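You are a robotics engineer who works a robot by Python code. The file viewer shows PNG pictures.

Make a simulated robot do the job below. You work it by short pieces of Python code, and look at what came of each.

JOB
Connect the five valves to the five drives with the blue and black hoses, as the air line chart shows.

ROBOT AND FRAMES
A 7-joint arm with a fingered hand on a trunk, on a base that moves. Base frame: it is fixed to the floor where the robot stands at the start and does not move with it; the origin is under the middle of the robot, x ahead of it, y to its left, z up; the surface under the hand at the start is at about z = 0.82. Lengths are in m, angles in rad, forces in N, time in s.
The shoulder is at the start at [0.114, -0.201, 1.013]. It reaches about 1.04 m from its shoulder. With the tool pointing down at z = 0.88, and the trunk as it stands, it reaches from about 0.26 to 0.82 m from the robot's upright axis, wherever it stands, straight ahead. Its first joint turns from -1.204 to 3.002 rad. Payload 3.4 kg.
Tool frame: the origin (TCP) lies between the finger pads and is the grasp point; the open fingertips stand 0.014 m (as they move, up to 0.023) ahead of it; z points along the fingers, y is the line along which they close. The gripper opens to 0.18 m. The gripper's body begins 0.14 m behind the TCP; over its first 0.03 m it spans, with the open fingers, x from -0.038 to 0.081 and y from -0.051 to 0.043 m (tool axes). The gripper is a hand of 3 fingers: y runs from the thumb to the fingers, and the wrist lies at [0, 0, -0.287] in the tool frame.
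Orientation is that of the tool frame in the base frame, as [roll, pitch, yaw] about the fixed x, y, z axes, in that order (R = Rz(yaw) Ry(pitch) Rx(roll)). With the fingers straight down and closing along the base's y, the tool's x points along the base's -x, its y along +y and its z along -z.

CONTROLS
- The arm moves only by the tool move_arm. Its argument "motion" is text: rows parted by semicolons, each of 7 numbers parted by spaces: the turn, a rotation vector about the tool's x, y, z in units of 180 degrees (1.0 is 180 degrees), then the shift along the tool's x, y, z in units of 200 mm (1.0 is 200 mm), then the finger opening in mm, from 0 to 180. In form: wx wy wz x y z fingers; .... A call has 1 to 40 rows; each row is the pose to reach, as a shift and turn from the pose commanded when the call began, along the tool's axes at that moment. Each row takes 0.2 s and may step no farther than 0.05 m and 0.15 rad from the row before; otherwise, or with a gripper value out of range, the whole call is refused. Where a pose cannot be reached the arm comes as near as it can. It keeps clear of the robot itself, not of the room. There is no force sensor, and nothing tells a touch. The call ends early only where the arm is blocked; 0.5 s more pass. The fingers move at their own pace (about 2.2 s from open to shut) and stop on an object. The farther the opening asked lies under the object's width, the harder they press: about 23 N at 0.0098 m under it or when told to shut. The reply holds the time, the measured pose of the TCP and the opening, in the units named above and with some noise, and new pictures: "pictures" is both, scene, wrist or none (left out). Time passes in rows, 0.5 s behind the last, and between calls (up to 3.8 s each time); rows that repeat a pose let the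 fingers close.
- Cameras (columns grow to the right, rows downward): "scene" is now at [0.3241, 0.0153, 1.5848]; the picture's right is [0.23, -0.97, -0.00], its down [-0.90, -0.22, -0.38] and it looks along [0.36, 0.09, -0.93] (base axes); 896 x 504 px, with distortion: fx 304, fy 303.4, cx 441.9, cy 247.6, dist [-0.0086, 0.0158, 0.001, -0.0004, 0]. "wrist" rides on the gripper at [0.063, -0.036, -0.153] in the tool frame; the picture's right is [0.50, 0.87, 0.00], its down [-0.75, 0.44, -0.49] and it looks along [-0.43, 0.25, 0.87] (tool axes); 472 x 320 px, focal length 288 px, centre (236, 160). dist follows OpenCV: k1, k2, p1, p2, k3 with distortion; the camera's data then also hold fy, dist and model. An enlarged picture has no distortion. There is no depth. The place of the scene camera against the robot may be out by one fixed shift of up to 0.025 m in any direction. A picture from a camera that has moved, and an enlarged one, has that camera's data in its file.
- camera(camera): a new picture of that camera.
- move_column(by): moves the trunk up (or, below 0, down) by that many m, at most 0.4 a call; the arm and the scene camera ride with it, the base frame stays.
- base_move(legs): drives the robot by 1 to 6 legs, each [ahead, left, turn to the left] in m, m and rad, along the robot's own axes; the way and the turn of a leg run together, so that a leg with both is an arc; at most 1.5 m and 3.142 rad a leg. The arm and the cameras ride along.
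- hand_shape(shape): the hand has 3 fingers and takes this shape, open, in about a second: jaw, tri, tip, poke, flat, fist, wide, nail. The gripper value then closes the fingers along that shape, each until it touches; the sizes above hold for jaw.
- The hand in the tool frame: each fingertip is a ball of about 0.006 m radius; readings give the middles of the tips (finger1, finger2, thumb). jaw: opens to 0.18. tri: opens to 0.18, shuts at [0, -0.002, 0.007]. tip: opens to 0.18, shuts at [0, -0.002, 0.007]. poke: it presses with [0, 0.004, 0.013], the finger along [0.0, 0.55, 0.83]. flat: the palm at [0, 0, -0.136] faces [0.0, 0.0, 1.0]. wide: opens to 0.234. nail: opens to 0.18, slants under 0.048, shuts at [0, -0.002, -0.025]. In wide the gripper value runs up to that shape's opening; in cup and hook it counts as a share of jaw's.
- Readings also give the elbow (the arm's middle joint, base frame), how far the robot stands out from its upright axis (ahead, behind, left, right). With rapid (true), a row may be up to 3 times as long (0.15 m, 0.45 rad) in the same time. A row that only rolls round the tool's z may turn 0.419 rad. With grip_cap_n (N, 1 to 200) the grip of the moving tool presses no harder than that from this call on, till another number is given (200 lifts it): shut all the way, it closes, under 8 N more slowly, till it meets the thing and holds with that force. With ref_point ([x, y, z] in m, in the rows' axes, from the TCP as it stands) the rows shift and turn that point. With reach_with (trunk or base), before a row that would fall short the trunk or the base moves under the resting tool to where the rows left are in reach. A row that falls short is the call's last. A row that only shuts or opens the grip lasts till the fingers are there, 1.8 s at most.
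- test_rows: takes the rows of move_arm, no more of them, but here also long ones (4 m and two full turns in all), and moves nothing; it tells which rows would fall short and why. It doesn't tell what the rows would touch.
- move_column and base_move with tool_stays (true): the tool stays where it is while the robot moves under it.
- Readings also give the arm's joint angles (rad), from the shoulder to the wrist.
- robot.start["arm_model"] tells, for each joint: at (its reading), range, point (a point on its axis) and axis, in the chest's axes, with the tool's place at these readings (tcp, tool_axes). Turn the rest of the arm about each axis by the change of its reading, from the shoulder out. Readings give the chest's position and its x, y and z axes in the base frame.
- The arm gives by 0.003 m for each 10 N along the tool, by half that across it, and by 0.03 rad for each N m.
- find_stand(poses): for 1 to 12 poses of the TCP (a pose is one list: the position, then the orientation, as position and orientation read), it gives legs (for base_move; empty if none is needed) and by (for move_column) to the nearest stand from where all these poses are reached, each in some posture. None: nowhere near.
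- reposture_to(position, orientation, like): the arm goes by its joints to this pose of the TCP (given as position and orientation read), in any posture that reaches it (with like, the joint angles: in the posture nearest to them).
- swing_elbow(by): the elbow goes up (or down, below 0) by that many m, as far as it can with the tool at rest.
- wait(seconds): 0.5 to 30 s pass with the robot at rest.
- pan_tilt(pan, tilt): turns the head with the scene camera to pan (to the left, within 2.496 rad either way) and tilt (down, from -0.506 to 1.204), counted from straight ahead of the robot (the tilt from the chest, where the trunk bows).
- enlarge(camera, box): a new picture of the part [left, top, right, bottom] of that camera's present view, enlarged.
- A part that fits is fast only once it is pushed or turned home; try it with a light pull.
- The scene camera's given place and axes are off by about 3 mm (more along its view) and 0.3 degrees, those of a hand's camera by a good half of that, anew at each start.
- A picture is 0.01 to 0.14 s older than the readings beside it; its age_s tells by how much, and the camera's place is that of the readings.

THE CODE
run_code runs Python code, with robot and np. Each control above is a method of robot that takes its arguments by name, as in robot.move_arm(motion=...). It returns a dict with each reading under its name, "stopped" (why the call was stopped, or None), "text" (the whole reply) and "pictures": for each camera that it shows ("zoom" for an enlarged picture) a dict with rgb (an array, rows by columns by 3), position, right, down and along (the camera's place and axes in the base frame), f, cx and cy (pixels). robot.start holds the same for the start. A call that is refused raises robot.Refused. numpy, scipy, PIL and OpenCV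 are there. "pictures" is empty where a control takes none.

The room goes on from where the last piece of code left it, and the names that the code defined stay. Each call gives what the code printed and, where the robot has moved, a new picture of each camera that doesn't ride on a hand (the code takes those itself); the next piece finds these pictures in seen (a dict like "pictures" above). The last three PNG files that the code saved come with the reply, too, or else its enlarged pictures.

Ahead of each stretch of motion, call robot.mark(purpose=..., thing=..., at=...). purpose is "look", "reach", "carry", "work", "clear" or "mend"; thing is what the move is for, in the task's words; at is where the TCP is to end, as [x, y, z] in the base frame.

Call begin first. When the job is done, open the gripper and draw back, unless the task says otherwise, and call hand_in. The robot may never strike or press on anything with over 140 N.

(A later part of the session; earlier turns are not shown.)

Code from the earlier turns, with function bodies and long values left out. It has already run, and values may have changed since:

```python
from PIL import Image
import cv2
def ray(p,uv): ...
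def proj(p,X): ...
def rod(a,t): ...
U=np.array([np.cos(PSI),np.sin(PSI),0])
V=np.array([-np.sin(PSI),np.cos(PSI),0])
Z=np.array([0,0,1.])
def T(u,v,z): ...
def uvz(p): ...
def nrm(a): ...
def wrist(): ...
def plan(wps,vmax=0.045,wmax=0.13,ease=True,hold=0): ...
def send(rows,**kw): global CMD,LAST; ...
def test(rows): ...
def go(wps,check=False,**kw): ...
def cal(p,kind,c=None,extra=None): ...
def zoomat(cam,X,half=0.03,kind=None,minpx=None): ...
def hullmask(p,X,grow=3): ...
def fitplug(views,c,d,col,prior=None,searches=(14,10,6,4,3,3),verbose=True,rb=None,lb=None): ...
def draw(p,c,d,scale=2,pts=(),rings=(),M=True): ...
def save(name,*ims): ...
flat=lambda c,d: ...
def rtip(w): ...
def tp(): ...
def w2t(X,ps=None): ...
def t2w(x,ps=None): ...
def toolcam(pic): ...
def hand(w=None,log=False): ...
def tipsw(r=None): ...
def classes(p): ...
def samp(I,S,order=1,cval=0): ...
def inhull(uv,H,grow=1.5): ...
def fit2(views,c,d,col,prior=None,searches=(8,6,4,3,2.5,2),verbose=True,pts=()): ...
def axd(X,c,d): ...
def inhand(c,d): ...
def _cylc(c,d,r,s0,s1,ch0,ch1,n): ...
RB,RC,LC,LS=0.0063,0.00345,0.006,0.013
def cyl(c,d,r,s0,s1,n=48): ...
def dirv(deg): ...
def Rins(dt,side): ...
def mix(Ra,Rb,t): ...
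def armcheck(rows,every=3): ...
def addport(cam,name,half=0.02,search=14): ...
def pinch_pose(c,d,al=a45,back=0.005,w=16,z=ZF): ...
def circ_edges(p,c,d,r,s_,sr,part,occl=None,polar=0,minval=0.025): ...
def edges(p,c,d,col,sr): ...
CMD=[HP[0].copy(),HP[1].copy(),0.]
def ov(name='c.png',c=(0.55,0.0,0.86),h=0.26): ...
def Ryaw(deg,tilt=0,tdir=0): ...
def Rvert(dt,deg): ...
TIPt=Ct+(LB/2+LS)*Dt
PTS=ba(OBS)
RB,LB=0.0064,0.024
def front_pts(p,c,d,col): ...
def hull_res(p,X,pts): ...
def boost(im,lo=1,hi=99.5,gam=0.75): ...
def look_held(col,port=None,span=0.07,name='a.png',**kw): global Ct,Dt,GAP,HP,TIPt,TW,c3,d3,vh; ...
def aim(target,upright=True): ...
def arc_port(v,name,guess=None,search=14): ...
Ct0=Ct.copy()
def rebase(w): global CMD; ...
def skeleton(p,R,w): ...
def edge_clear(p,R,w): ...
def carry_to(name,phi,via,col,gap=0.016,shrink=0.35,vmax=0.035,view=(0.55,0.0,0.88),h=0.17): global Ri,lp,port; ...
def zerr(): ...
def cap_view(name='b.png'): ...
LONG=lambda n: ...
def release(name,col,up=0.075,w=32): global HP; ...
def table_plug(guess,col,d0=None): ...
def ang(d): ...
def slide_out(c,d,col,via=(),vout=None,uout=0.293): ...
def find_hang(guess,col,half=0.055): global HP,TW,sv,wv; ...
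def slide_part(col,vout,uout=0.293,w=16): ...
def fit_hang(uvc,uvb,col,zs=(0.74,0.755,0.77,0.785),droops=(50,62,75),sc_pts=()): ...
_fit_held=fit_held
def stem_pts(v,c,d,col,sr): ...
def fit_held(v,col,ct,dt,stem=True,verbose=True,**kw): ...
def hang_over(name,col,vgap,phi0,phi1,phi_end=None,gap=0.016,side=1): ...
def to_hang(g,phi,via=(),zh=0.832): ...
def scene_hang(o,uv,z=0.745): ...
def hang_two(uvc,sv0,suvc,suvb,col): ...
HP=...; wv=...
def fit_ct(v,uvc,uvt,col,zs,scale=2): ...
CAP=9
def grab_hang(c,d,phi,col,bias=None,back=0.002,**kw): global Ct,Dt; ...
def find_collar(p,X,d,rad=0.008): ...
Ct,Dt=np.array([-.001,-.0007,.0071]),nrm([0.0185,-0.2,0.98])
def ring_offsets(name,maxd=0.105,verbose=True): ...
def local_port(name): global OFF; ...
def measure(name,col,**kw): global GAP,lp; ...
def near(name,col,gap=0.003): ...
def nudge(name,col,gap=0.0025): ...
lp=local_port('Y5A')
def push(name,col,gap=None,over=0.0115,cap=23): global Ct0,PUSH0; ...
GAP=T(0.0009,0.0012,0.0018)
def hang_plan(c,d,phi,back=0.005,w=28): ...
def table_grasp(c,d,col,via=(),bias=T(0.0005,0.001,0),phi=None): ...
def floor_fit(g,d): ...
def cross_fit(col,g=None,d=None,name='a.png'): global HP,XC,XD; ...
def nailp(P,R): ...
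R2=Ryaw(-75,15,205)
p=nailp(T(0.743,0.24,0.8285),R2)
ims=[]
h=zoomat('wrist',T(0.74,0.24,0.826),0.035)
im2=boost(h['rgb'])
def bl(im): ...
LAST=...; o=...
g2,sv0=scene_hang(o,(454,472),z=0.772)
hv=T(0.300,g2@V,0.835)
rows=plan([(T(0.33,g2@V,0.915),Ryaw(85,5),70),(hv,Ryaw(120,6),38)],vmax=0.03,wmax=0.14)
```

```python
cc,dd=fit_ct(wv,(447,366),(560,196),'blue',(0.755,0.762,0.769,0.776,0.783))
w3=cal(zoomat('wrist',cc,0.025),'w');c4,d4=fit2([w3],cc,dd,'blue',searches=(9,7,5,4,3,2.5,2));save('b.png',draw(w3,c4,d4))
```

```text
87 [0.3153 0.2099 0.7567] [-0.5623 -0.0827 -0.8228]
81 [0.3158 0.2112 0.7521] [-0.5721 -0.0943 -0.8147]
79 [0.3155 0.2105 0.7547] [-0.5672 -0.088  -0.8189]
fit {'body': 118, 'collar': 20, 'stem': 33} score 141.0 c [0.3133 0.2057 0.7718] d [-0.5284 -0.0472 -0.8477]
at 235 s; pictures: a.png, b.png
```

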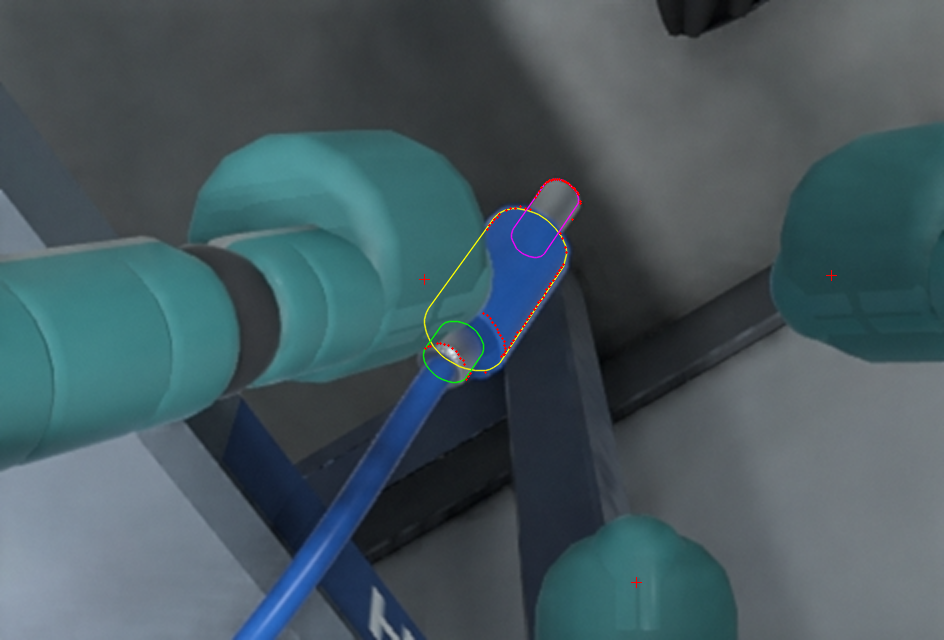

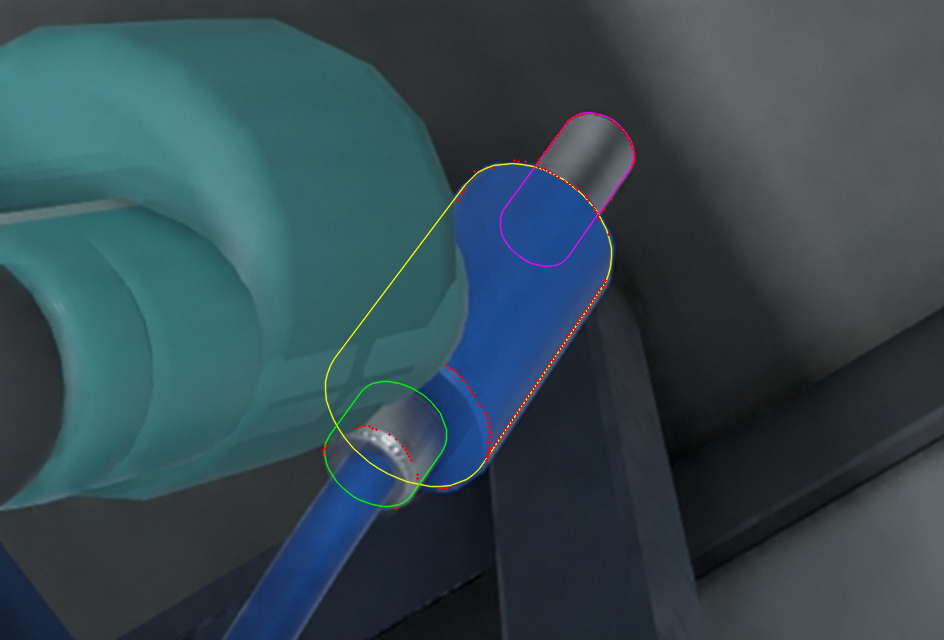

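```python
def refit(v,c,d,col,dzs=(-0.008,0,0.006,0.012,0.018),name='a.png'):
    o_=v['position'];res=[]
    for dz in dzs:
        k=(c[2]+dz-o_[2])/(c[2]-o_[2]);X=o_+k*(c-0.018*d-o_);o2,rd=ray(v,proj(v,c+0.025*d));b=(X-o2)@rd;Y=o2+rd*(b+np.sqrt(max(0.043**2-np.sum((X-o2-b*rd)**2),0)));d_=nrm(Y-X)
        c_,d_=fit2([v],X+0.018*d_,d_,col,searches=(5,4,3,2.5,2,2),verbose=False);res.append((fit2.score,c_,d_,fitplug.M));print(round(fit2.score),uvz(c_),uvz(d_))
    res.sort(key=lambda t:-t[0]);_,c,d,fitplug.M=res[0];vb=dict(v);vb['rgb']=boost(v['rgb']);save(name,draw(v,c,d)[:,150:800],draw(vb,None,None)[:,150:800]);return c,d
cc,dd=refit(w3,c4,d4,'blue')
```

```text
144 [0.3133 0.2057 0.7719] [-0.5272 -0.0465 -0.8484]
141 [0.3131 0.2053 0.7731] [-0.5231 -0.0428 -0.8512]
141 [0.3131 0.2052 0.7732] [-0.5226 -0.0425 -0.8515]
143 [0.3131 0.2052 0.7732] [-0.5229 -0.0423 -0.8514]
142 [0.3131 0.2052 0.7735] [-0.5229 -0.0422 -0.8514]
at 235 s; pictures: a.png
```

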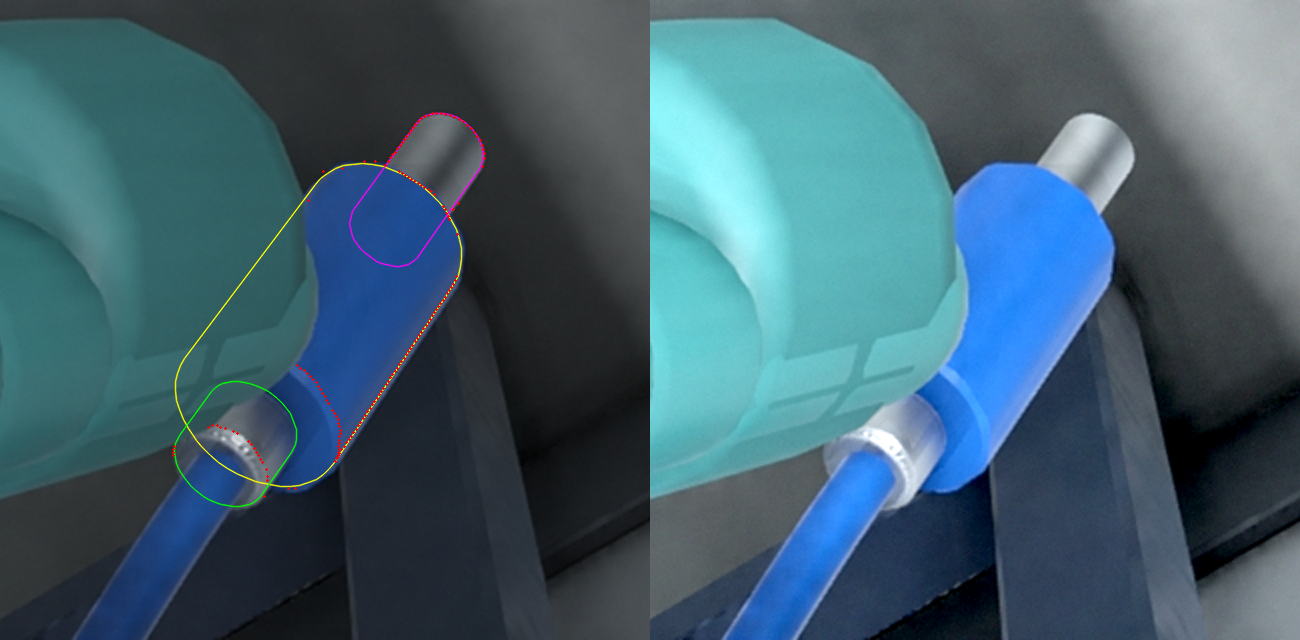

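```python
cc=np.array(T(0.313,0.205,0.7745));p,R=hang_plan(cc,dd,120,back=0.002)
if np.degrees(np.arccos(R[:,2]@dd))<35: r=grab_hang(cc,dd,120,'blue')
```

```text
droop 58 tilt -9.0 theta 41
at 235 s; pictures: none, as the robot has not moved
```

```python
for du in (0,-0.002):
  for back in (0.0,0.003):
    for tau in (-6,-3,0,3):
        R=Ryaw(120,tau);p=cc+du*U-back*dd-R@np.array([0,0,.007]);print(du,back,tau,'theta',round(np.degrees(np.arccos(R[:,2]@dd))),[round(edge_clear(p,R,w)*1e3,1) for w in (29,24,18,12)])
w=cal(wrist(),'w');im=cv2.resize(boost(w['rgb']),None,fx=3,fy=3,interpolation=cv2.INTER_CUBIC)
S=skeleton(HP[0],HP[1],36.5)
for X in S: cv2.circle(im,tuple(int(x) for x in proj(w,X)*3+1),2,(255,0,0),-1)
for v in np.arange(0.1,0.35,0.01):
    cv2.circle(im,tuple(int(x) for x in proj(w,T(0.345,v,0.82))*3+1),2,(255,255,0),-1)
save('a.png',im);print(w['f'])
```

```text
0 0.0 -6 theta 38 [np.float64(1.2), np.float64(2.2), np.float64(3.3), np.float64(4.5)]
0 0.0 -3 theta 35 [np.float64(-1.5), np.float64(-0.5), np.float64(0.7), np.float64(1.9)]
0 0.0 0 theta 32 [np.float64(-4.0), np.float64(-3.0), np.float64(-1.7), np.float64(-0.5)]
0 0.0 3 theta 29 [np.float64(-6.3), np.float64(-5.3), np.float64(-4.1), np.float64(-2.9)]
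0 0.003 -6 theta 38 [np.float64(-0.3), np.float64(0.8), np.float64(2.1), np.float64(3.4)]
0 0.003 -3 theta 35 [np.float64(-2.4), np.float64(-1.3), np.float64(-0.1), np.float64(1.0)]
0 0.003 0 theta 32 [np.float64(-4.7), np.float64(-3.9), np.float64(-2.8), np.float64(-1.7)]
0 0.003 3 theta 29 [np.float64(-7.3), np.float64(-6.6), np.float64(-5.4), np.float64(-4.3)]
-0.002 0.0 -6 theta 38 [np.float64(3.2), np.float64(4.1), np.float64(5.3), np.float64(6.5)]
-0.002 0.0 -3 theta 35 [np.float64(0.5), np.float64(1.5), np.float64(2.7), np.float64(3.9)]
-0.002 0.0 0 theta 32 [np.float64(-2.0), np.float64(-1.0), np.float64(0.3), np.float64(1.5)]
-0.002 0.0 3 theta 29 [np.float64(-4.3), np.float64(-3.3), np.float64(-2.1), np.float64(-0.9)]
-0.002 0.003 -6 theta 38 [np.float64(1.7), np.float64(2.8), np.float64(4.1), np.float64(5.4)]
-0.002 0.003 -3 theta 35 [np.float64(-0.4), np.float64(0.6), np.float64(1.7), np.float64(2.9)]
-0.002 0.003 0 theta 32 [np.float64(-3.0), np.float64(-2.1), np.float64(-0.9), np.float64(0.2)]
-0.002 0.003 3 theta 29 [np.float64(-5.7), np.float64(-4.7), np.float64(-3.5), np.float64(-2.3)]
287.6
at 235 s; pictures: a.png
```

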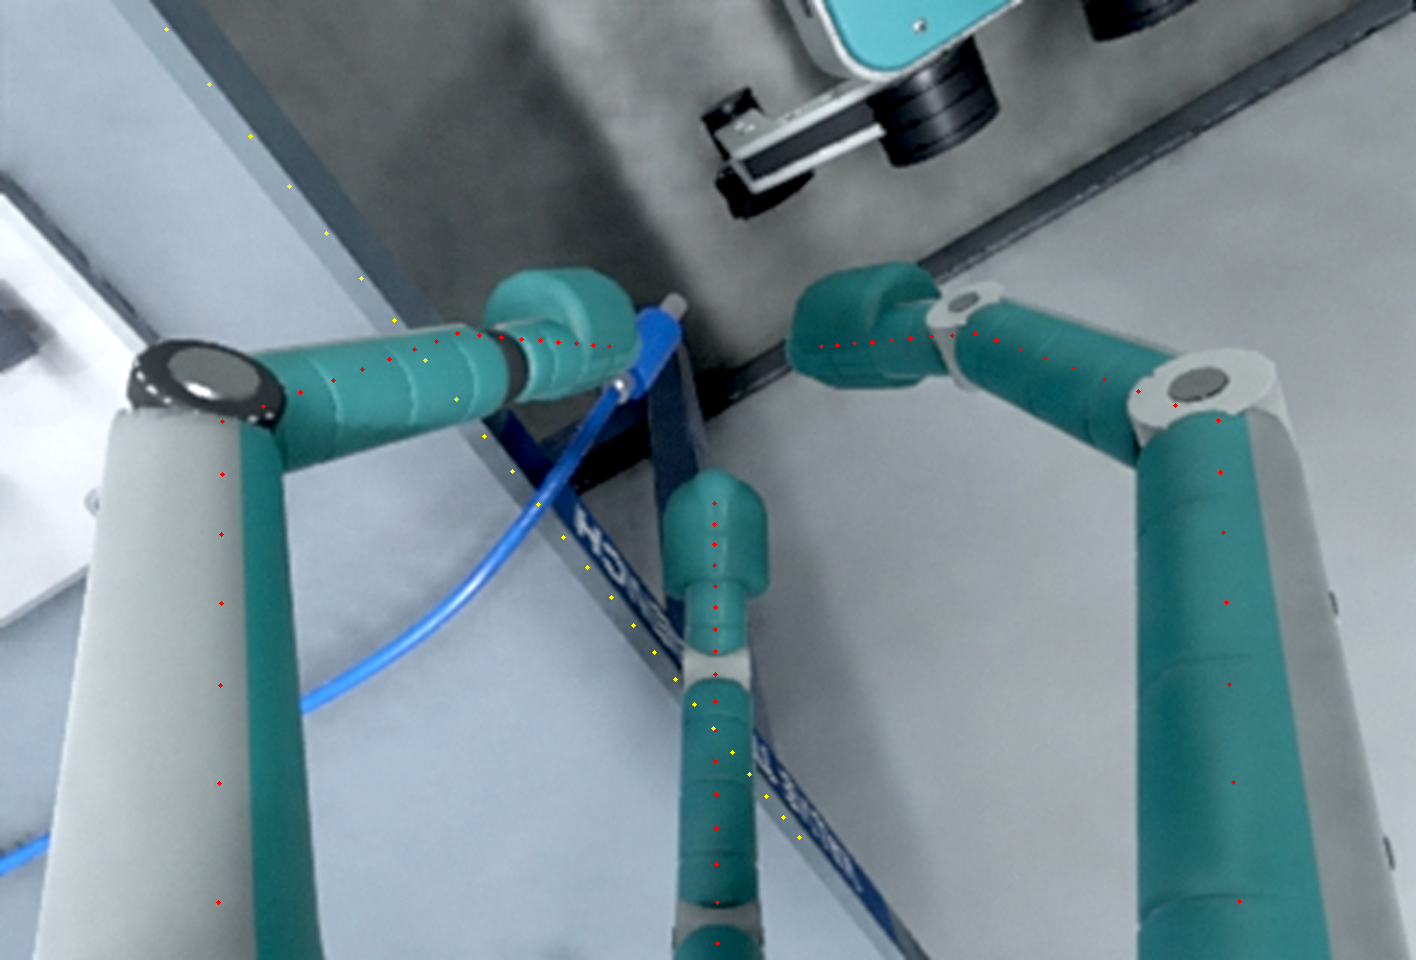

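```python
def edge_clear(p,R,w):
    S=skeleton(p,R,w);u=S@U;z=S[:,2];du=np.maximum(0.3435-u,0);dz=np.maximum(np.maximum(z-0.82,0.785-z),0);return (np.hypot(du,dz)-0.0066).min()
def hang_plan(c,d,phi,back=0.002,w=25,du=-0.0012):
    droop=np.degrees(np.arcsin(-d[2]));P=c-back*d+du*U
    for tau in np.arange(round(min(90-droop,25)),-29,-1.):
        R=Ryaw(phi,tau);p=P-R@np.array([0,0,.007])
        if edge_clear(p,R,w)>(0.002 if tau>-29 and np.degrees(np.arccos(R[:,2]@d))<26 else 0.0005): break
    print('droop',round(droop),'tilt',tau,'theta',round(np.degrees(np.arccos(R[:,2]@d))));return p,R
def grab_hang(c,d,phi,col,bias=None,back=0.002,**kw):
    global Ct,Dt
    p,R=hang_plan(c,d,phi,back=back,**kw);bias=0.5*(HP[0]+np.array(LAST['position']))-CMD[0] if bias is None else bias;print('bias',np.round(uvz(bias)*1e3,1));p=p-bias*0.8
    dz=CMD[0][2]-p[2];wp=[]
    if dz>0.03: wp.append((p-0.45*dz*R[:,2]-0.004*U,mix(CMD[1],R,0.8),30))
    rows=plan(wp+[(p,R,25)],vmax=0.022);cl=[round(edge_clear(x[0]+bias*.8,x[1],x[2])*1e3) for x in rows];print('clear',cl)
    rows+=[(p,R,22),(p,R,0),(p,R,0)]
    if min(cl)<-1 or 'every row' not in test(rows): return None
    r=send(rows,grip_cap_n=CAP);Ct,Dt=np.array([0,-.001,.007]),nrm(0.5*(R.T@d)+[0,0,.5]);look_held(col,span=0.12);return r
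r=grab_hang(cc,dd,120,'blue')
```

```text
droop 58 tilt -2.0 theta 34
bias [-1.6 -1.2  1.4]
clear [18, 7, 3, 1]
7 rows: every row is in reach
fingertips at the last pose, as now bent (base frame): [[0.262, 0.239, 0.775], [0.295, 0.264, 0.776], [0.301, 0.222, 0.775]]
t 237.2 uvz [0.3115 0.2069 0.7827] err mm [-2.5  0.6  0.6] rot [-0.002  0.001  0.001] w 0.0155 q [0.81, 0.3, -1.848, 1.937, 0.667, -1.45, -0.278] tips [[0.0082, 0.0054, 0.0056], [-0.0078, 0.0061, 0.0066], [-0.0001, -0.0105, 0.006]]
  front 28 stem 38 score 156 tip before stem [10.5  2.5 29.7]
  tool c [ 0.6 -1.2  6.9] d [0.3926 0.1533 0.9068] theta 24.9 tip [10.4  2.6 29.6] dist to fingers [ 9.8 10.8  9. ] axial [ 2.8 -2.5 -2.5]
at 237 s; pictures: scene, a.png
```

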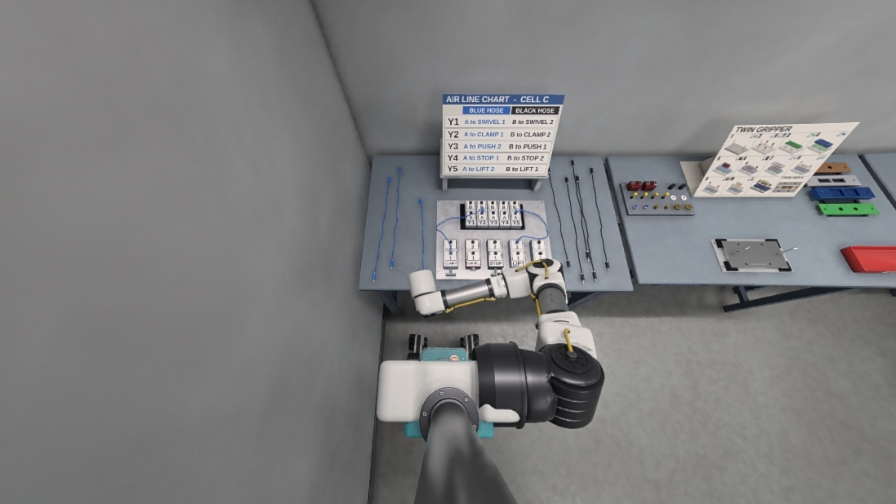

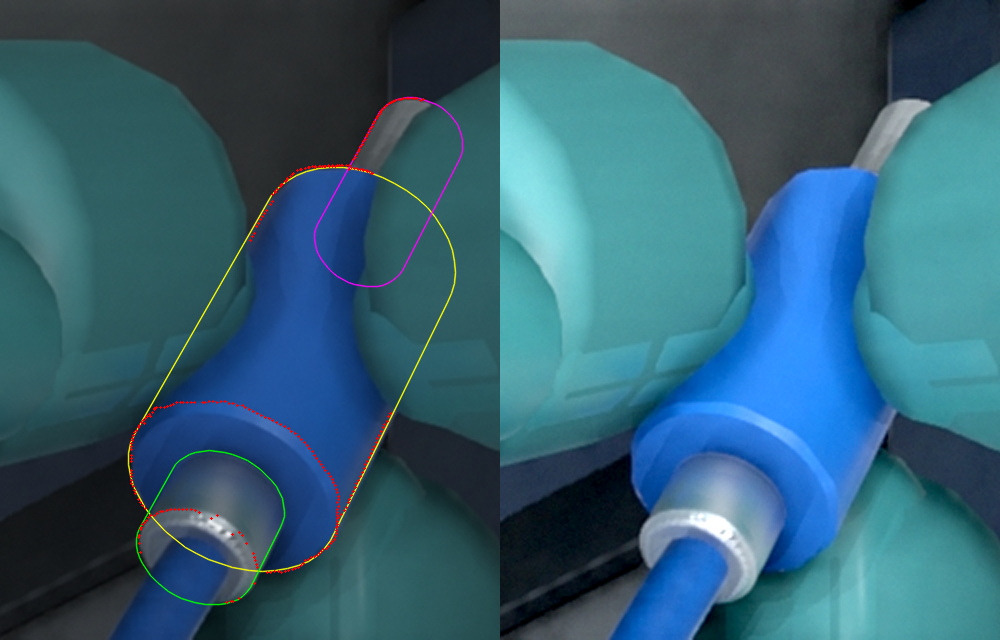

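```python
look_held('blue',span=0.05)
```

```text
front 19 stem 38 score 155 tip before stem [10.5  2.4 29.7]
  tool c [ 0.6 -1.2  7. ] d [0.3924 0.1532 0.9069] theta 24.9 tip [10.4  2.6 29.6] dist to fingers [ 9.8 10.8  9. ] axial [ 2.8 -2.5 -2.6]
at 237 s; pictures: a.png
```

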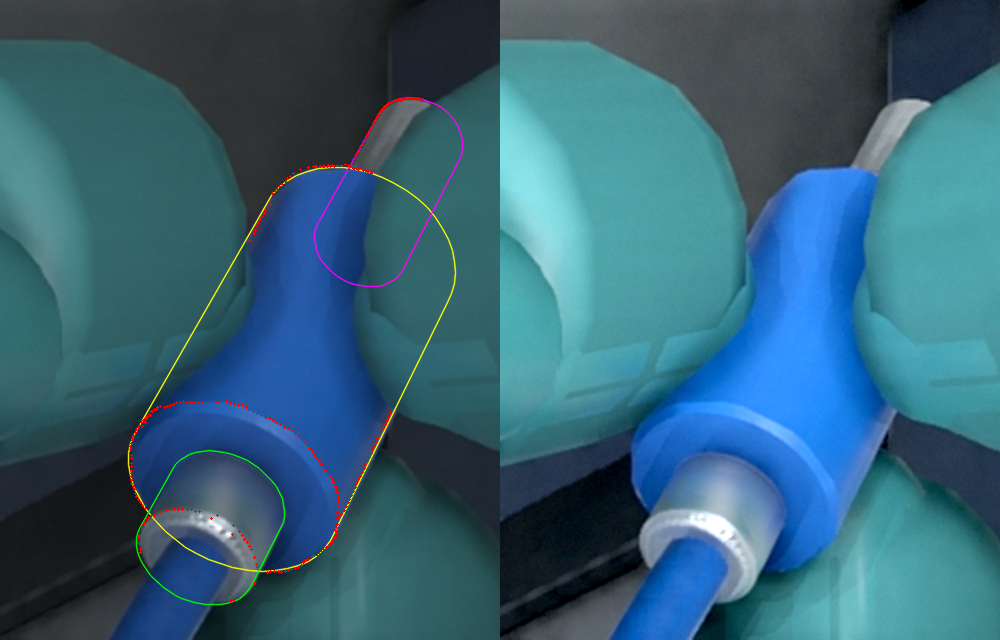

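```python
robot.mark(purpose='carry',thing='blue hose to Y4 A',at=[float(x) for x in PTS['Y4A']+0.03*Z])
rows=plan([(T(0.312,0.207,0.85),Ryaw(118,2),0),(T(0.375,0.207,0.95),Ryaw(100,4),0),(T(0.385,0.205,1.05),Ryaw(80,5),0)],vmax=0.032)
if 'every row' in test(rows): send(rows);look_held('blue',span=0.1)
```

```text
11 rows: every row is in reach
fingertips at the last pose, as now bent (base frame): [[0.348, 0.256, 1.046], [0.364, 0.256, 1.044], [0.355, 0.239, 1.045]]
t 240.0 uvz [0.3838 0.2063 1.0514] err mm [-1.4  1.2  1.4] rot [-0.006  0.005  0.002] w 0.0153 q [1.251, 0.314, -1.461, 2.145, 1.408, -1.728, 0.417] tips [[0.0075, 0.0055, 0.0052], [-0.0082, 0.0054, 0.006], [0.0003, -0.0112, 0.0057]]
  front 22 stem 24 score 42 tip before stem [15.5  1.3 24.3]
  tool c [-0.2 -0.9  5.1] d [0.6458 0.112  0.7552] theta 41.0 tip [15.9  1.9 24. ] dist to fingers [ 8.2  9.5 10.3] axial [ 5.8 -3.7 -0.4]
at 241 s; pictures: scene, a.png
```

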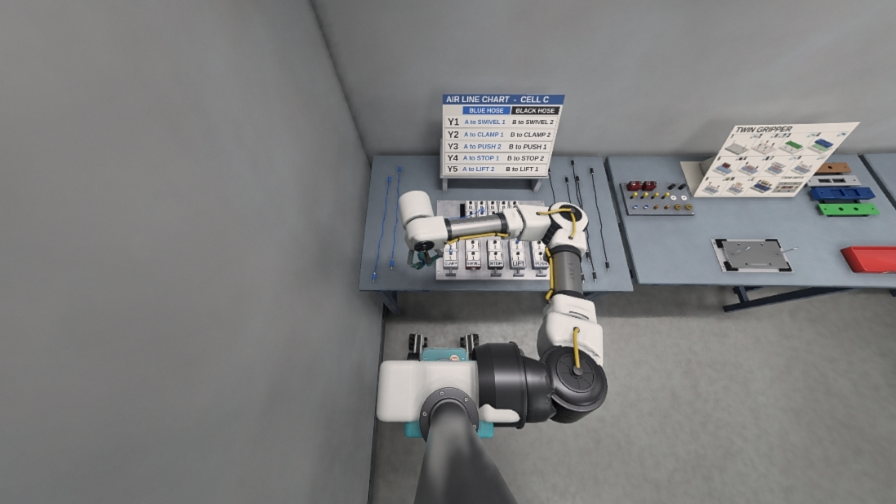

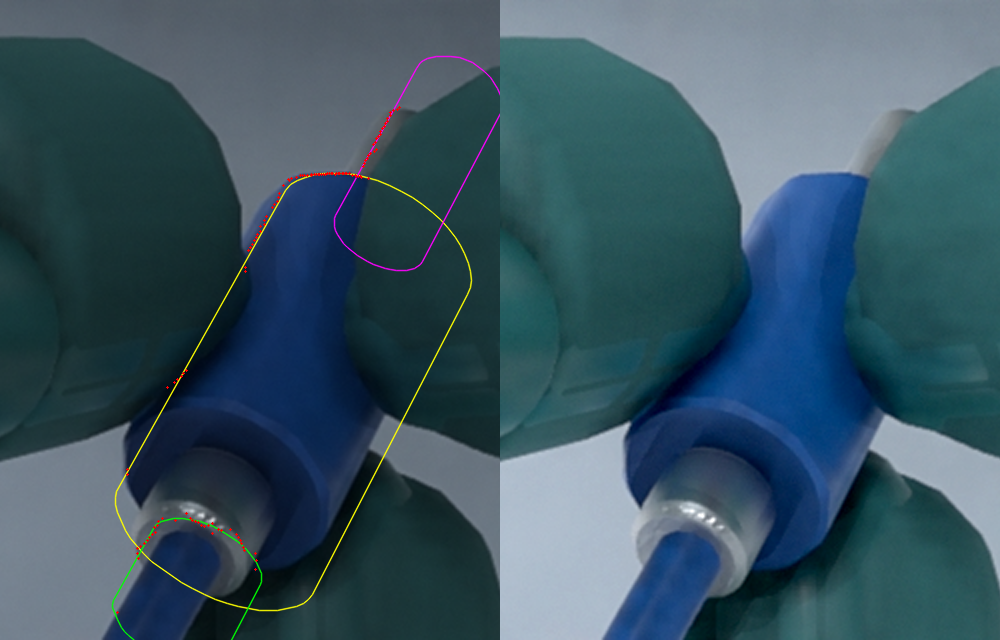

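```python
Ct,Dt=np.array([0.0005,-0.0012,0.007]),nrm(np.array([0.37,0.16,0.91]))
look_held('blue',span=0.04,uvc=(206,274))
```

```text
front 18 stem 24 score 120 tip before stem [ 9.5  3.4 29.9]
  tool c [ 0.3 -1.4  7.3] d [0.3866 0.1942 0.9016] theta 25.6 tip [ 9.9  3.4 29.8] dist to fingers [10.  10.5  9.3] axial [ 2.3 -3.1 -3.3]
at 242 s; pictures: a.png
```

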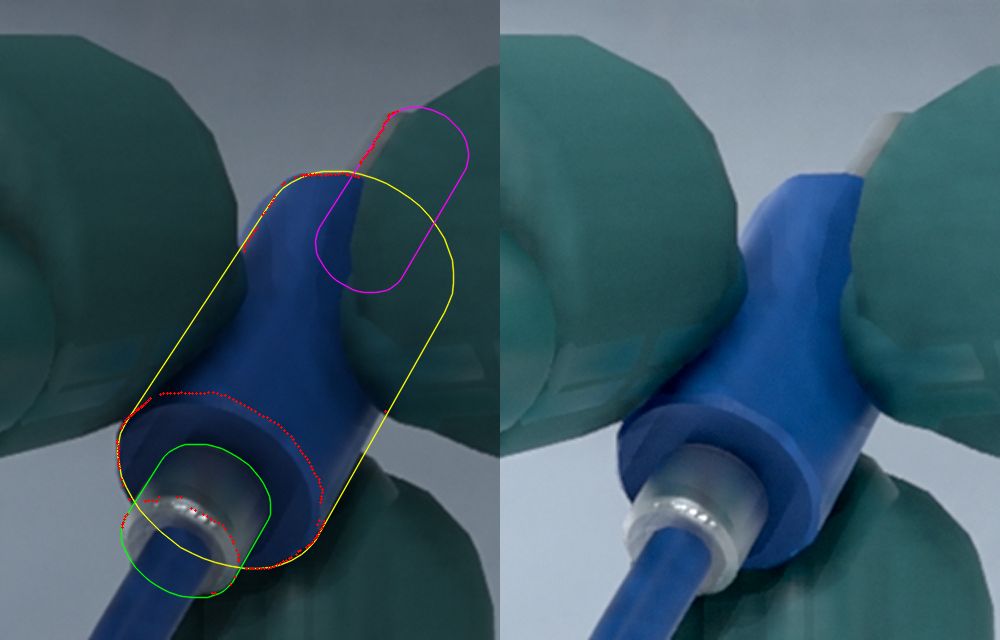

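```python
vgap=-0.107;vp=PTS['Y4A']@V
via=[(T(0.325,0.20,1.17),Ryaw(68,7)),(T(0.297,0.165,1.255),Ryaw(60,10)),(T(0.33,vgap+0.035,1.245),Ryaw(45,20)),(T(0.335,vgap,1.15),Ryaw(42,19)),(T(0.42,vgap+0.005,1.07),Ryaw(45,10,40)),(T(0.585,vp+0.005,1.0),None)]
r=carry_to('Y4A',48,via,'blue',gap=0.018,shrink=0.85,vmax=0.038,view=(0.5,-0.05,0.86),h=0.22)
```

```text
28 rows: every row is in reach
fingertips at the last pose, as now bent (base frame): [[0.664, -0.019, 0.922], [0.678, -0.027, 0.926], [0.66, -0.036, 0.926]]
t 248.1 uvz [ 0.6588 -0.1023  0.9305] err mm [-1.7  2.2  2.6] rot [-0.001  0.003 -0.001] w 0.0148 q [1.255, 0.557, -1.709, 1.518, 1.0, -1.51, 0.248] tips [[0.0083, 0.0041, 0.0049], [-0.0093, 0.0041, 0.0064], [0.0003, -0.0112, 0.0057]]
  front 20 stem 0 score 44 tip before stem [15.2  4.1 21.8]
  tool c [-1.  -3.8  4.5] d [0.6474 0.3173 0.693 ] theta 46.1 tip [15.2  4.1 21.8] dist to fingers [ 8.4 11.5  7.6] axial [ 8.9 -1.5 -0.6]
  tip-port uvz mm [-5.1  8.1 25.6] tilt [-0.156  0.376] hand-cmd [-1.5  0.   2. ]
  rings {'Y4A': [0.56, -0.56], 'Y3A': [0.62, -0.58], 'Y4B': [0.28, -0.44], 'Y5B': [0.35, -0.5]}
at 248 s; pictures: scene, a.png, b.png
```

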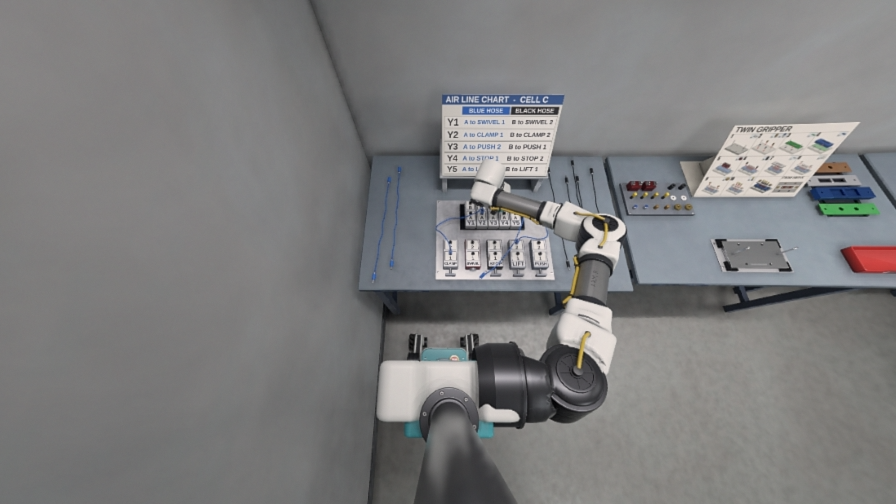

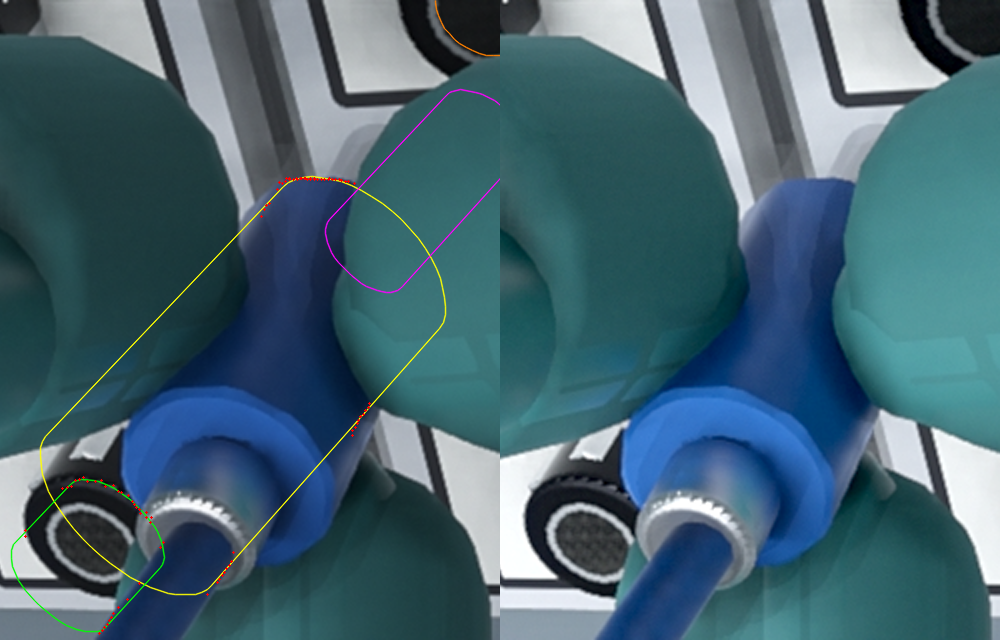

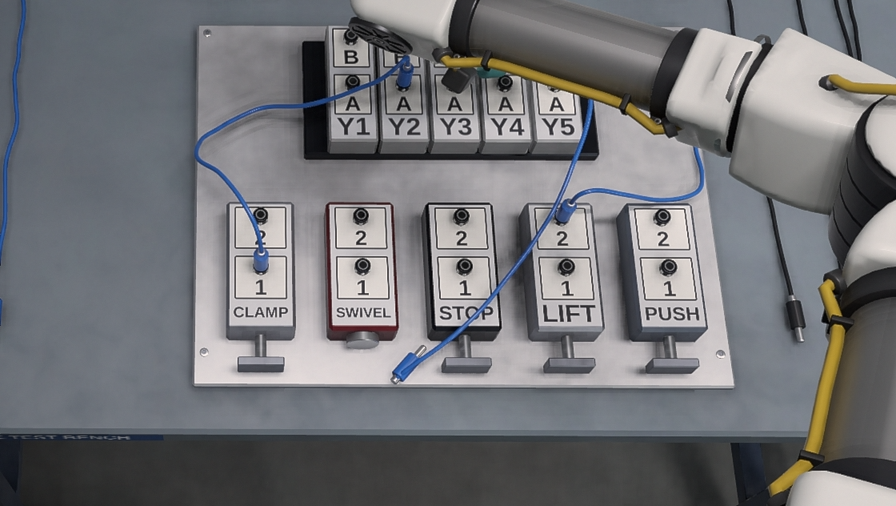

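```python
Ct,Dt=np.array([0.0003,-0.0012,0.0075]),nrm(np.array([0.33,0.18,0.92]))
look_held('blue',PTS['Y4A'],span=0.04,uvc=(210,271))
```

```text
front 12 stem 27 score 130 tip before stem [ 7.5  1.8 30.1]
  tool c [ 0.1 -1.9  6.6] d [0.2955 0.1488 0.9437] theta 19.3 tip [ 7.5  1.8 30.2] dist to fingers [10.2 10.9  9.1] axial [ 1.7 -2.1 -2.2]
  tip-port uvz mm [-0.  -1.2 20.8] tilt [ 0.017 -0.046] hand-cmd [-1.5  0.   2. ]
at 248 s; pictures: a.png
```

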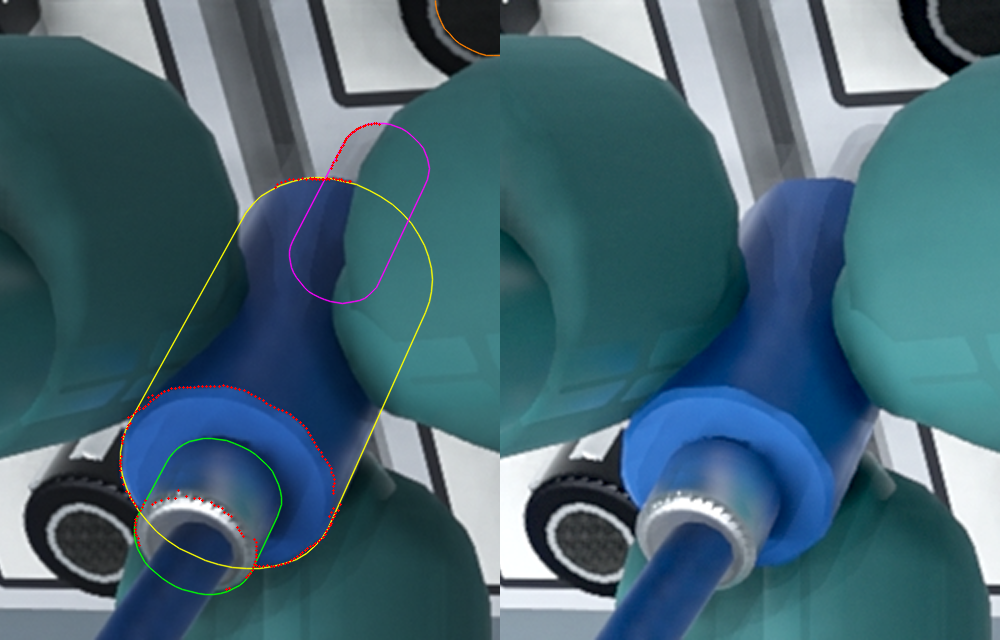

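```python
_fit_held0=_fit_held
def _fit_held(v,col,ct=(0,-.003,.005),dt=(0,0,1),uvc=None,**kw):
    if uvc is not None: return _fit_held0(v,col,ct,dt,uvc=uvc,**kw)
    d=HP[1]@nrm(dt);X=t2w(ct,HP)+(-LB/2-LC)*d;out=[]
    cand=[proj(v,X)]
    for rad in (0.003,0.008):
        u=find_collar(v,X,d,rad)
        if min(np.linalg.norm(u-c_) for c_ in cand)>4: cand.append(u)
    for u in cand:
        c_,d_=_fit_held0(v,col,ct,dt,uvc=u,**kw);out.append((fit2.score,c_,d_,fitplug.M,v['fp']))
    out.sort(key=lambda t:-t[0]);fit2.score,c_,d_,fitplug.M,v['fp']=out[0];return c_,d_
w=wrist();save('a.png',cv2.resize(boost(w['rgb']),None,fx=2.5,fy=2.5,interpolation=cv2.INTER_CUBIC));o=ov('b.png',(0.64,-0.14,0.9),0.08)
```

```text
at 248 s; pictures: a.png, b.png
```

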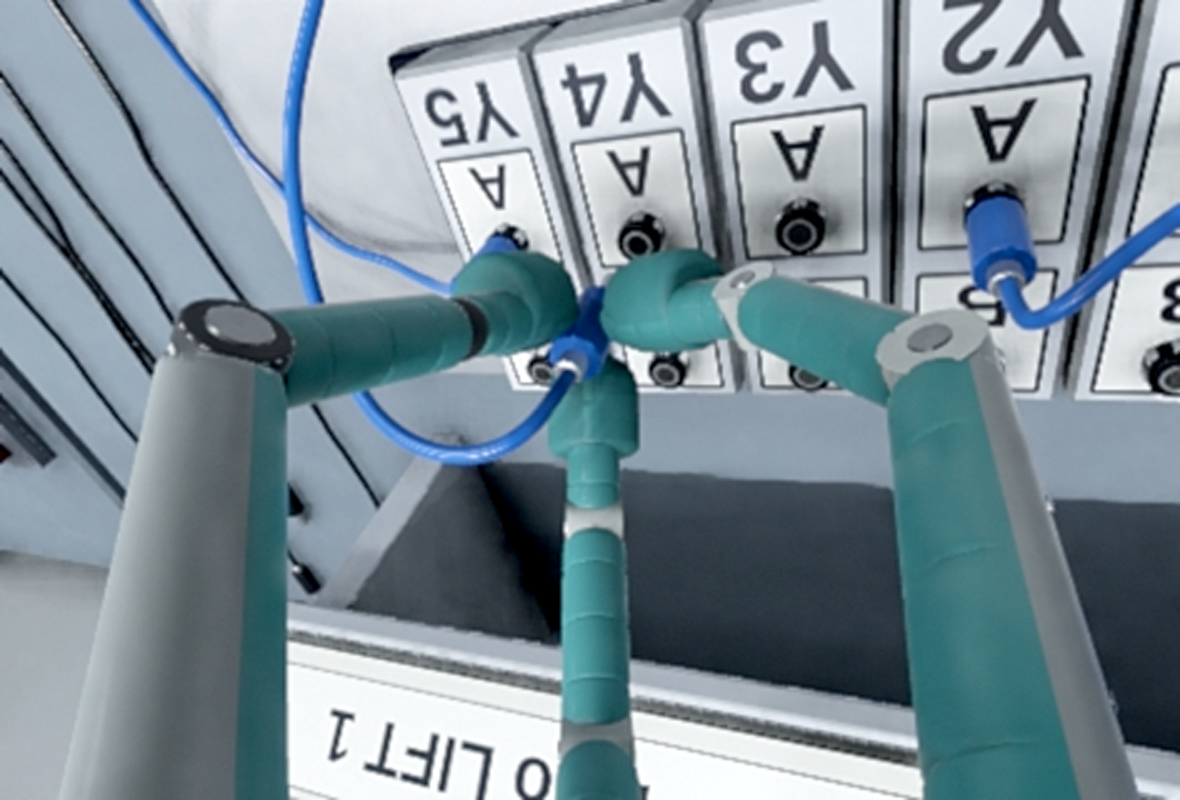

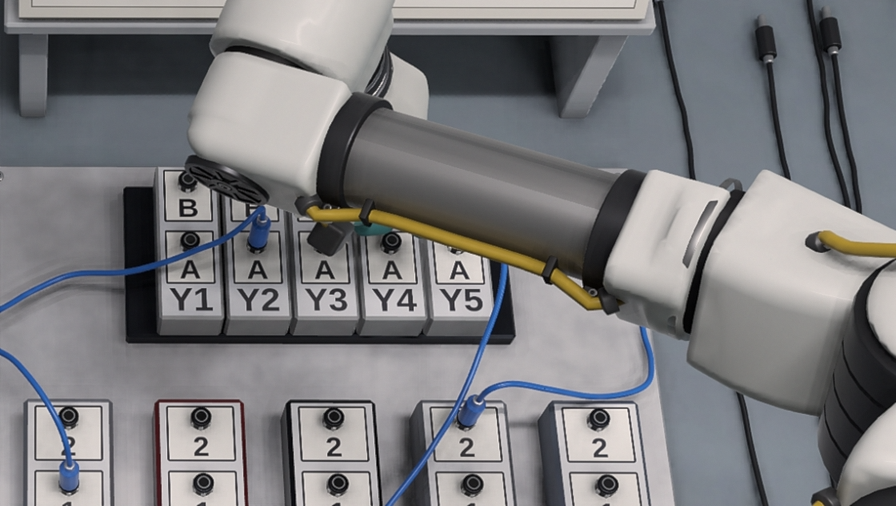

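```python
def near(name,col,gap=0.003,yaw=0,**kw):
    p,R=aim(lp+gap*Z)
    if yaw:
        Y=rod(Z,np.radians(yaw));tip=p+R@TIPt;R0=R;R=Y@R;p=tip-R@TIPt;Rm=rod(Z,np.radians(yaw*0.9))@R0;pm=tip+0.008*Z-Rm@TIPt
        rows=plan([(pm,Rm,0),(p,R,0)],vmax=0.01)
        if 'every row' not in test(rows): return
        send(rows)
    else: go([(p,R,0)],vmax=0.01)
    measure(name,col,**kw)
near('Y4A','blue',gap=0.0035,yaw=-55)
w=wrist();save('b.png',cv2.resize(boost(w['rgb']),None,fx=2,fy=2,interpolation=cv2.INTER_CUBIC))
```

```text
10 rows: every row is in reach
fingertips at the last pose, as now bent (base frame): [[0.673, -0.021, 0.905], [0.674, -0.037, 0.909], [0.658, -0.028, 0.909]]
t 251.6 uvz [ 0.6622 -0.1078  0.9116] err mm [-1.6 -0.7  0.8] rot [-0.005 -0.004  0.002] w 0.0146 q [1.213, 0.344, -1.534, 1.0, 1.22, -1.642, 0.819] tips [[0.0081, 0.004, 0.0059], [-0.0087, 0.0048, 0.0066], [0.0003, -0.0112, 0.0057]]
  front 20 stem 28 score 139 tip before stem [ 7.4  1.9 31.2]
  tool c [ 0.  -1.7  7.5] d [0.2842 0.1217 0.951 ] theta 18.0 tip [ 7.1  1.3 31.3] dist to fingers [ 9.9 10.6  9.3] axial [ 1.4 -2.6 -2.8]
  rings {'Y3A': [0.28, -0.99], 'Y5B': [0.13, -0.64], 'Y3B': [-0.01, -1.05]}
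  arc Y4A [-0.13 -0.06  0.  ] q 34
  gap uvz mm [ 0.05 -1.31  1.5 ] tilt [-0.027 -0.015]
at 252 s; pictures: scene, a.png, b.png
```

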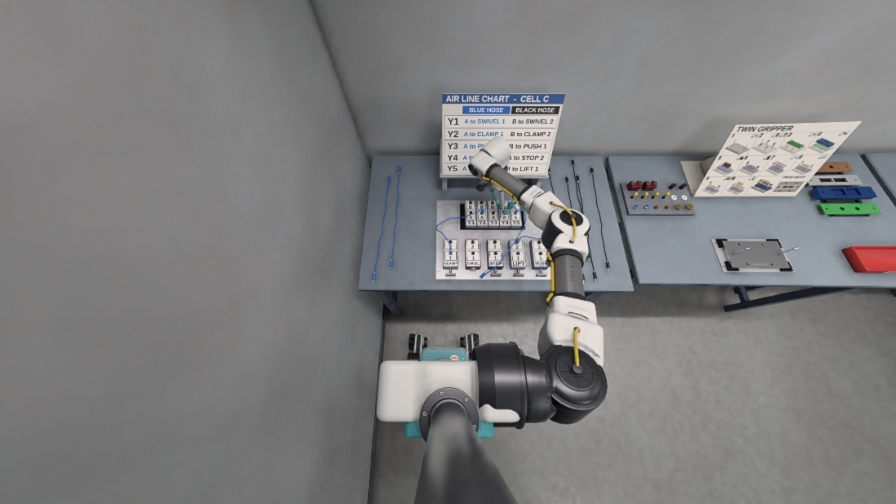

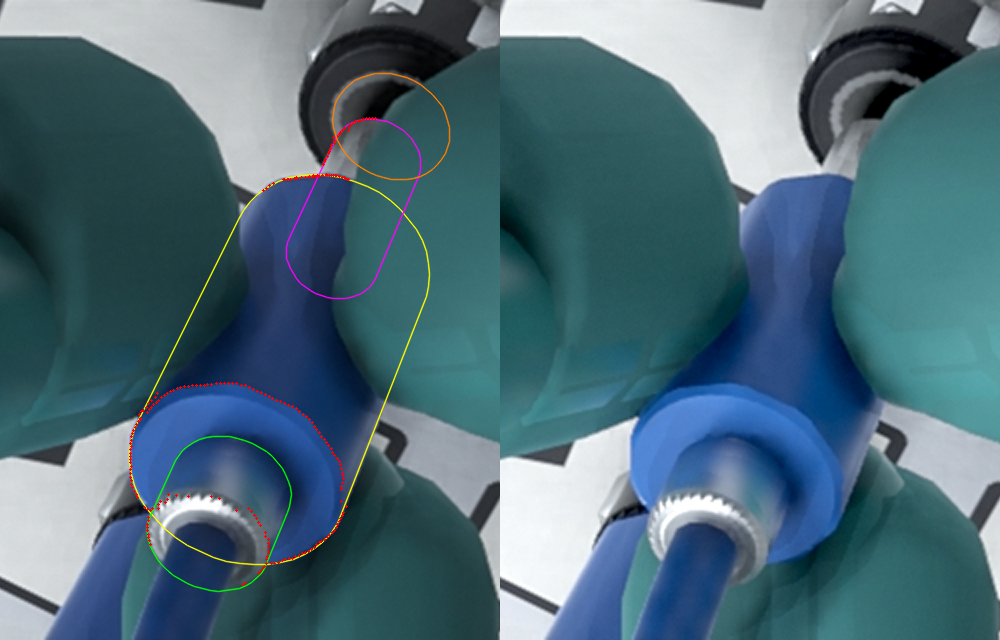

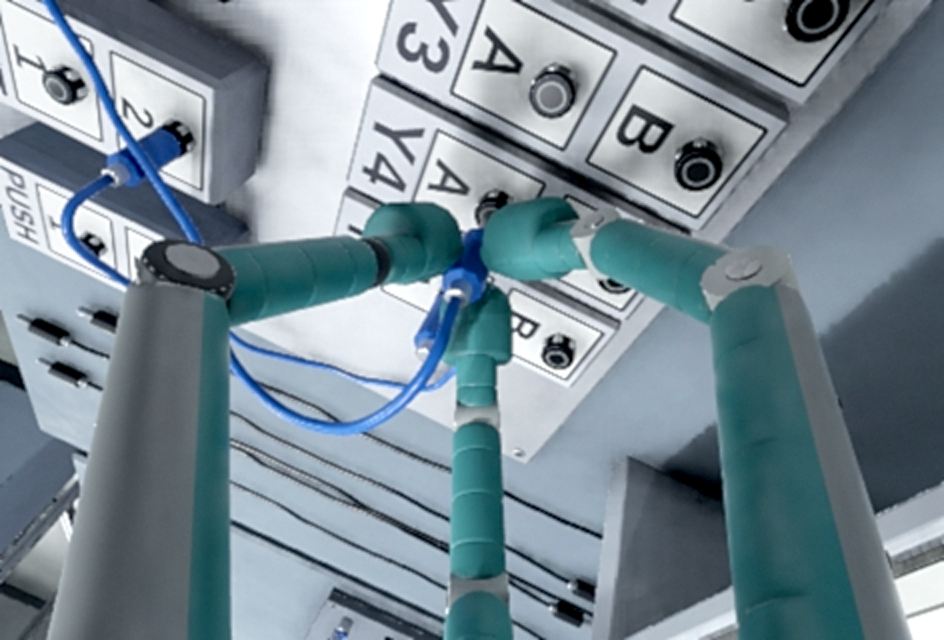

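```python
ok=push('Y4A','blue')
```

```text
t 252.5 uvz [ 0.6624 -0.106   0.9057] err mm [-1.5  0.3  4.4] rot [-0.005 -0.004  0.002] w 0.0146 q [1.206, 0.33, -1.534, 0.976, 1.215, -1.632, 0.81] tips [[0.0081, 0.004, 0.0059], [-0.0079, 0.004, 0.0045], [0.0003, -0.0112, 0.0057]]
  blocked by mm 3.8
  front 23 stem 25 score 107 tip before stem [ 7.2  1.3 30.5]
  tool c [-0.2 -1.9  6.6] d [0.2617 0.1218 0.9574] theta 16.8 tip [ 6.4  1.2 30.6] dist to fingers [9.9 9.4 9.2] axial [ 2.2 -3.4 -1.9]
  tip-port uvz mm [ 1.1  0.7 -3.1] tilt [-0.027 -0.036] hand-cmd [-0.2  0.6  4.8]
NOT ENTERED
at 252 s; pictures: scene, a.png
```

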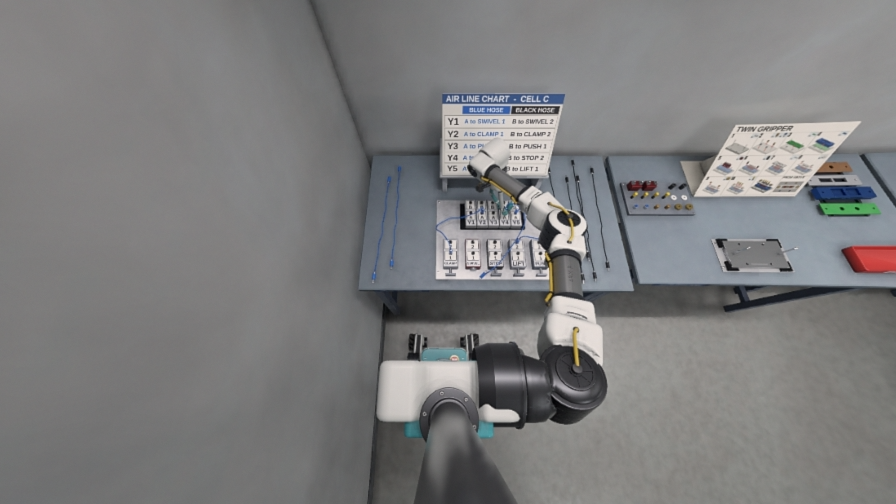

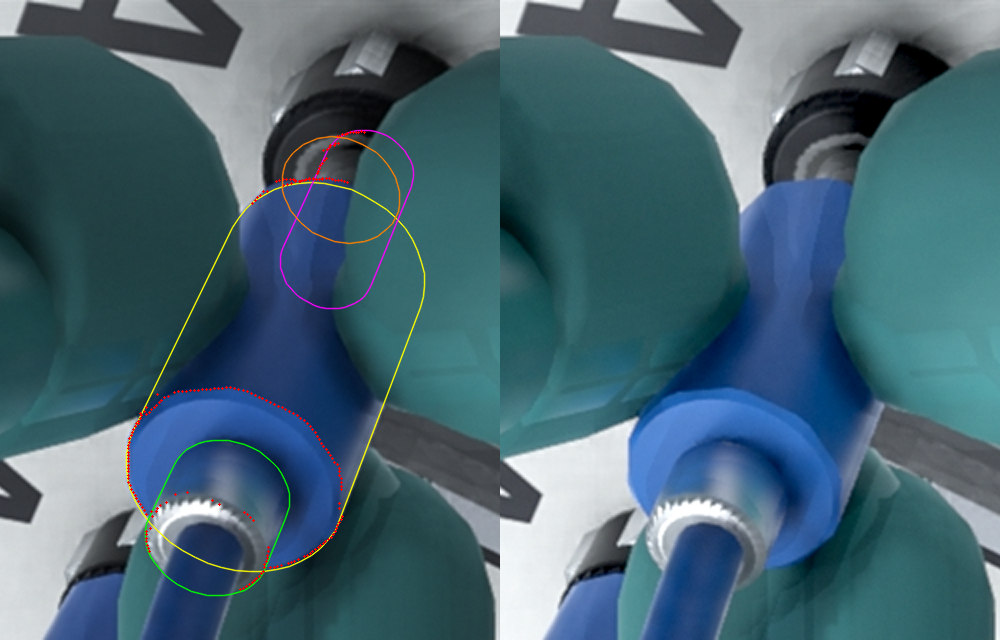

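```python
def home(name,col,over=0.0115,cap=23,e0=0.001):
    p0=PUSH0;R=CMD[1]
    send([(p0-h*Z,R,0) for h in (0.010,0.015,0.020,0.013+over)],grip_cap_n=cap);e=zerr()-min(max(e0,0.0005),0.002)
    look_held(col,lp);print('  push mm',round(e*1e3,1),'hand travel past entry',round((0.013+over-e)*1e3,1),'shift in hand',np.round((Ct-Ct0)*1e3,1));cap_view();push.e=e;return True
def push(name,col,gap=None,over=0.0115,cap=23):
    global Ct0,PUSH0
    gap=GAP[2] if gap is None else gap;lat=-GAP*[1,1,0]*0.7;R=CMD[1];p0=CMD[0]+lat-gap*Z;Ct0=Ct.copy();e0=zerr();PUSH0=p0.copy()
    robot.mark(purpose='work',thing='%s hose into %s'%(col,LONG(name)),at=[float(x) for x in p0-0.013*Z])
    send([(p0+h*Z,R,0) for h in (0.0,-0.004,-0.008)]);e=zerr()-min(max(e0,0.0005),0.002);print('  blocked by mm',round(e*1e3,1))
    if e>0.0034:
        look_held(col,lp)
        if GAP[2]>-0.0022 or e>0.005: print('NOT ENTERED');return False
    return home(name,col,over,cap,e0)
home('Y4A','blue',over=0.0125)
```

```text
t 253.8 uvz [ 0.6639 -0.1047  0.8948] err mm [-0.1  1.7 11. ] rot [-0.006 -0.002  0.004] w 0.0168 q [1.192, 0.302, -1.538, 0.913, 1.21, -1.611, 0.782] tips [[0.0047, 0.0041, 0.0038], [-0.0083, 0.0041, 0.0046], [-0.0004, -0.0112, 0.005]]
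  front 21 stem 33 score 139 tip before stem [ 6.3  0.5 28.8]
  tool c [-0.8 -2.1  4.8] d [0.2926 0.1155 0.9493] theta 18.3 tip [ 6.5  0.8 28.6] dist to fingers [8.3 9.5 9.1] axial [ 1.3 -1.7 -0.8]
  tip-port uvz mm [  0.9   1.8 -12.9] tilt [-0.034 -0.004] hand-cmd [-0.2  1.  10.5]
  push mm 9.8 hand travel past entry 15.7 shift in hand [-0.9 -0.4 -2.7]
at 254 s; pictures: scene, a.png, b.png
```

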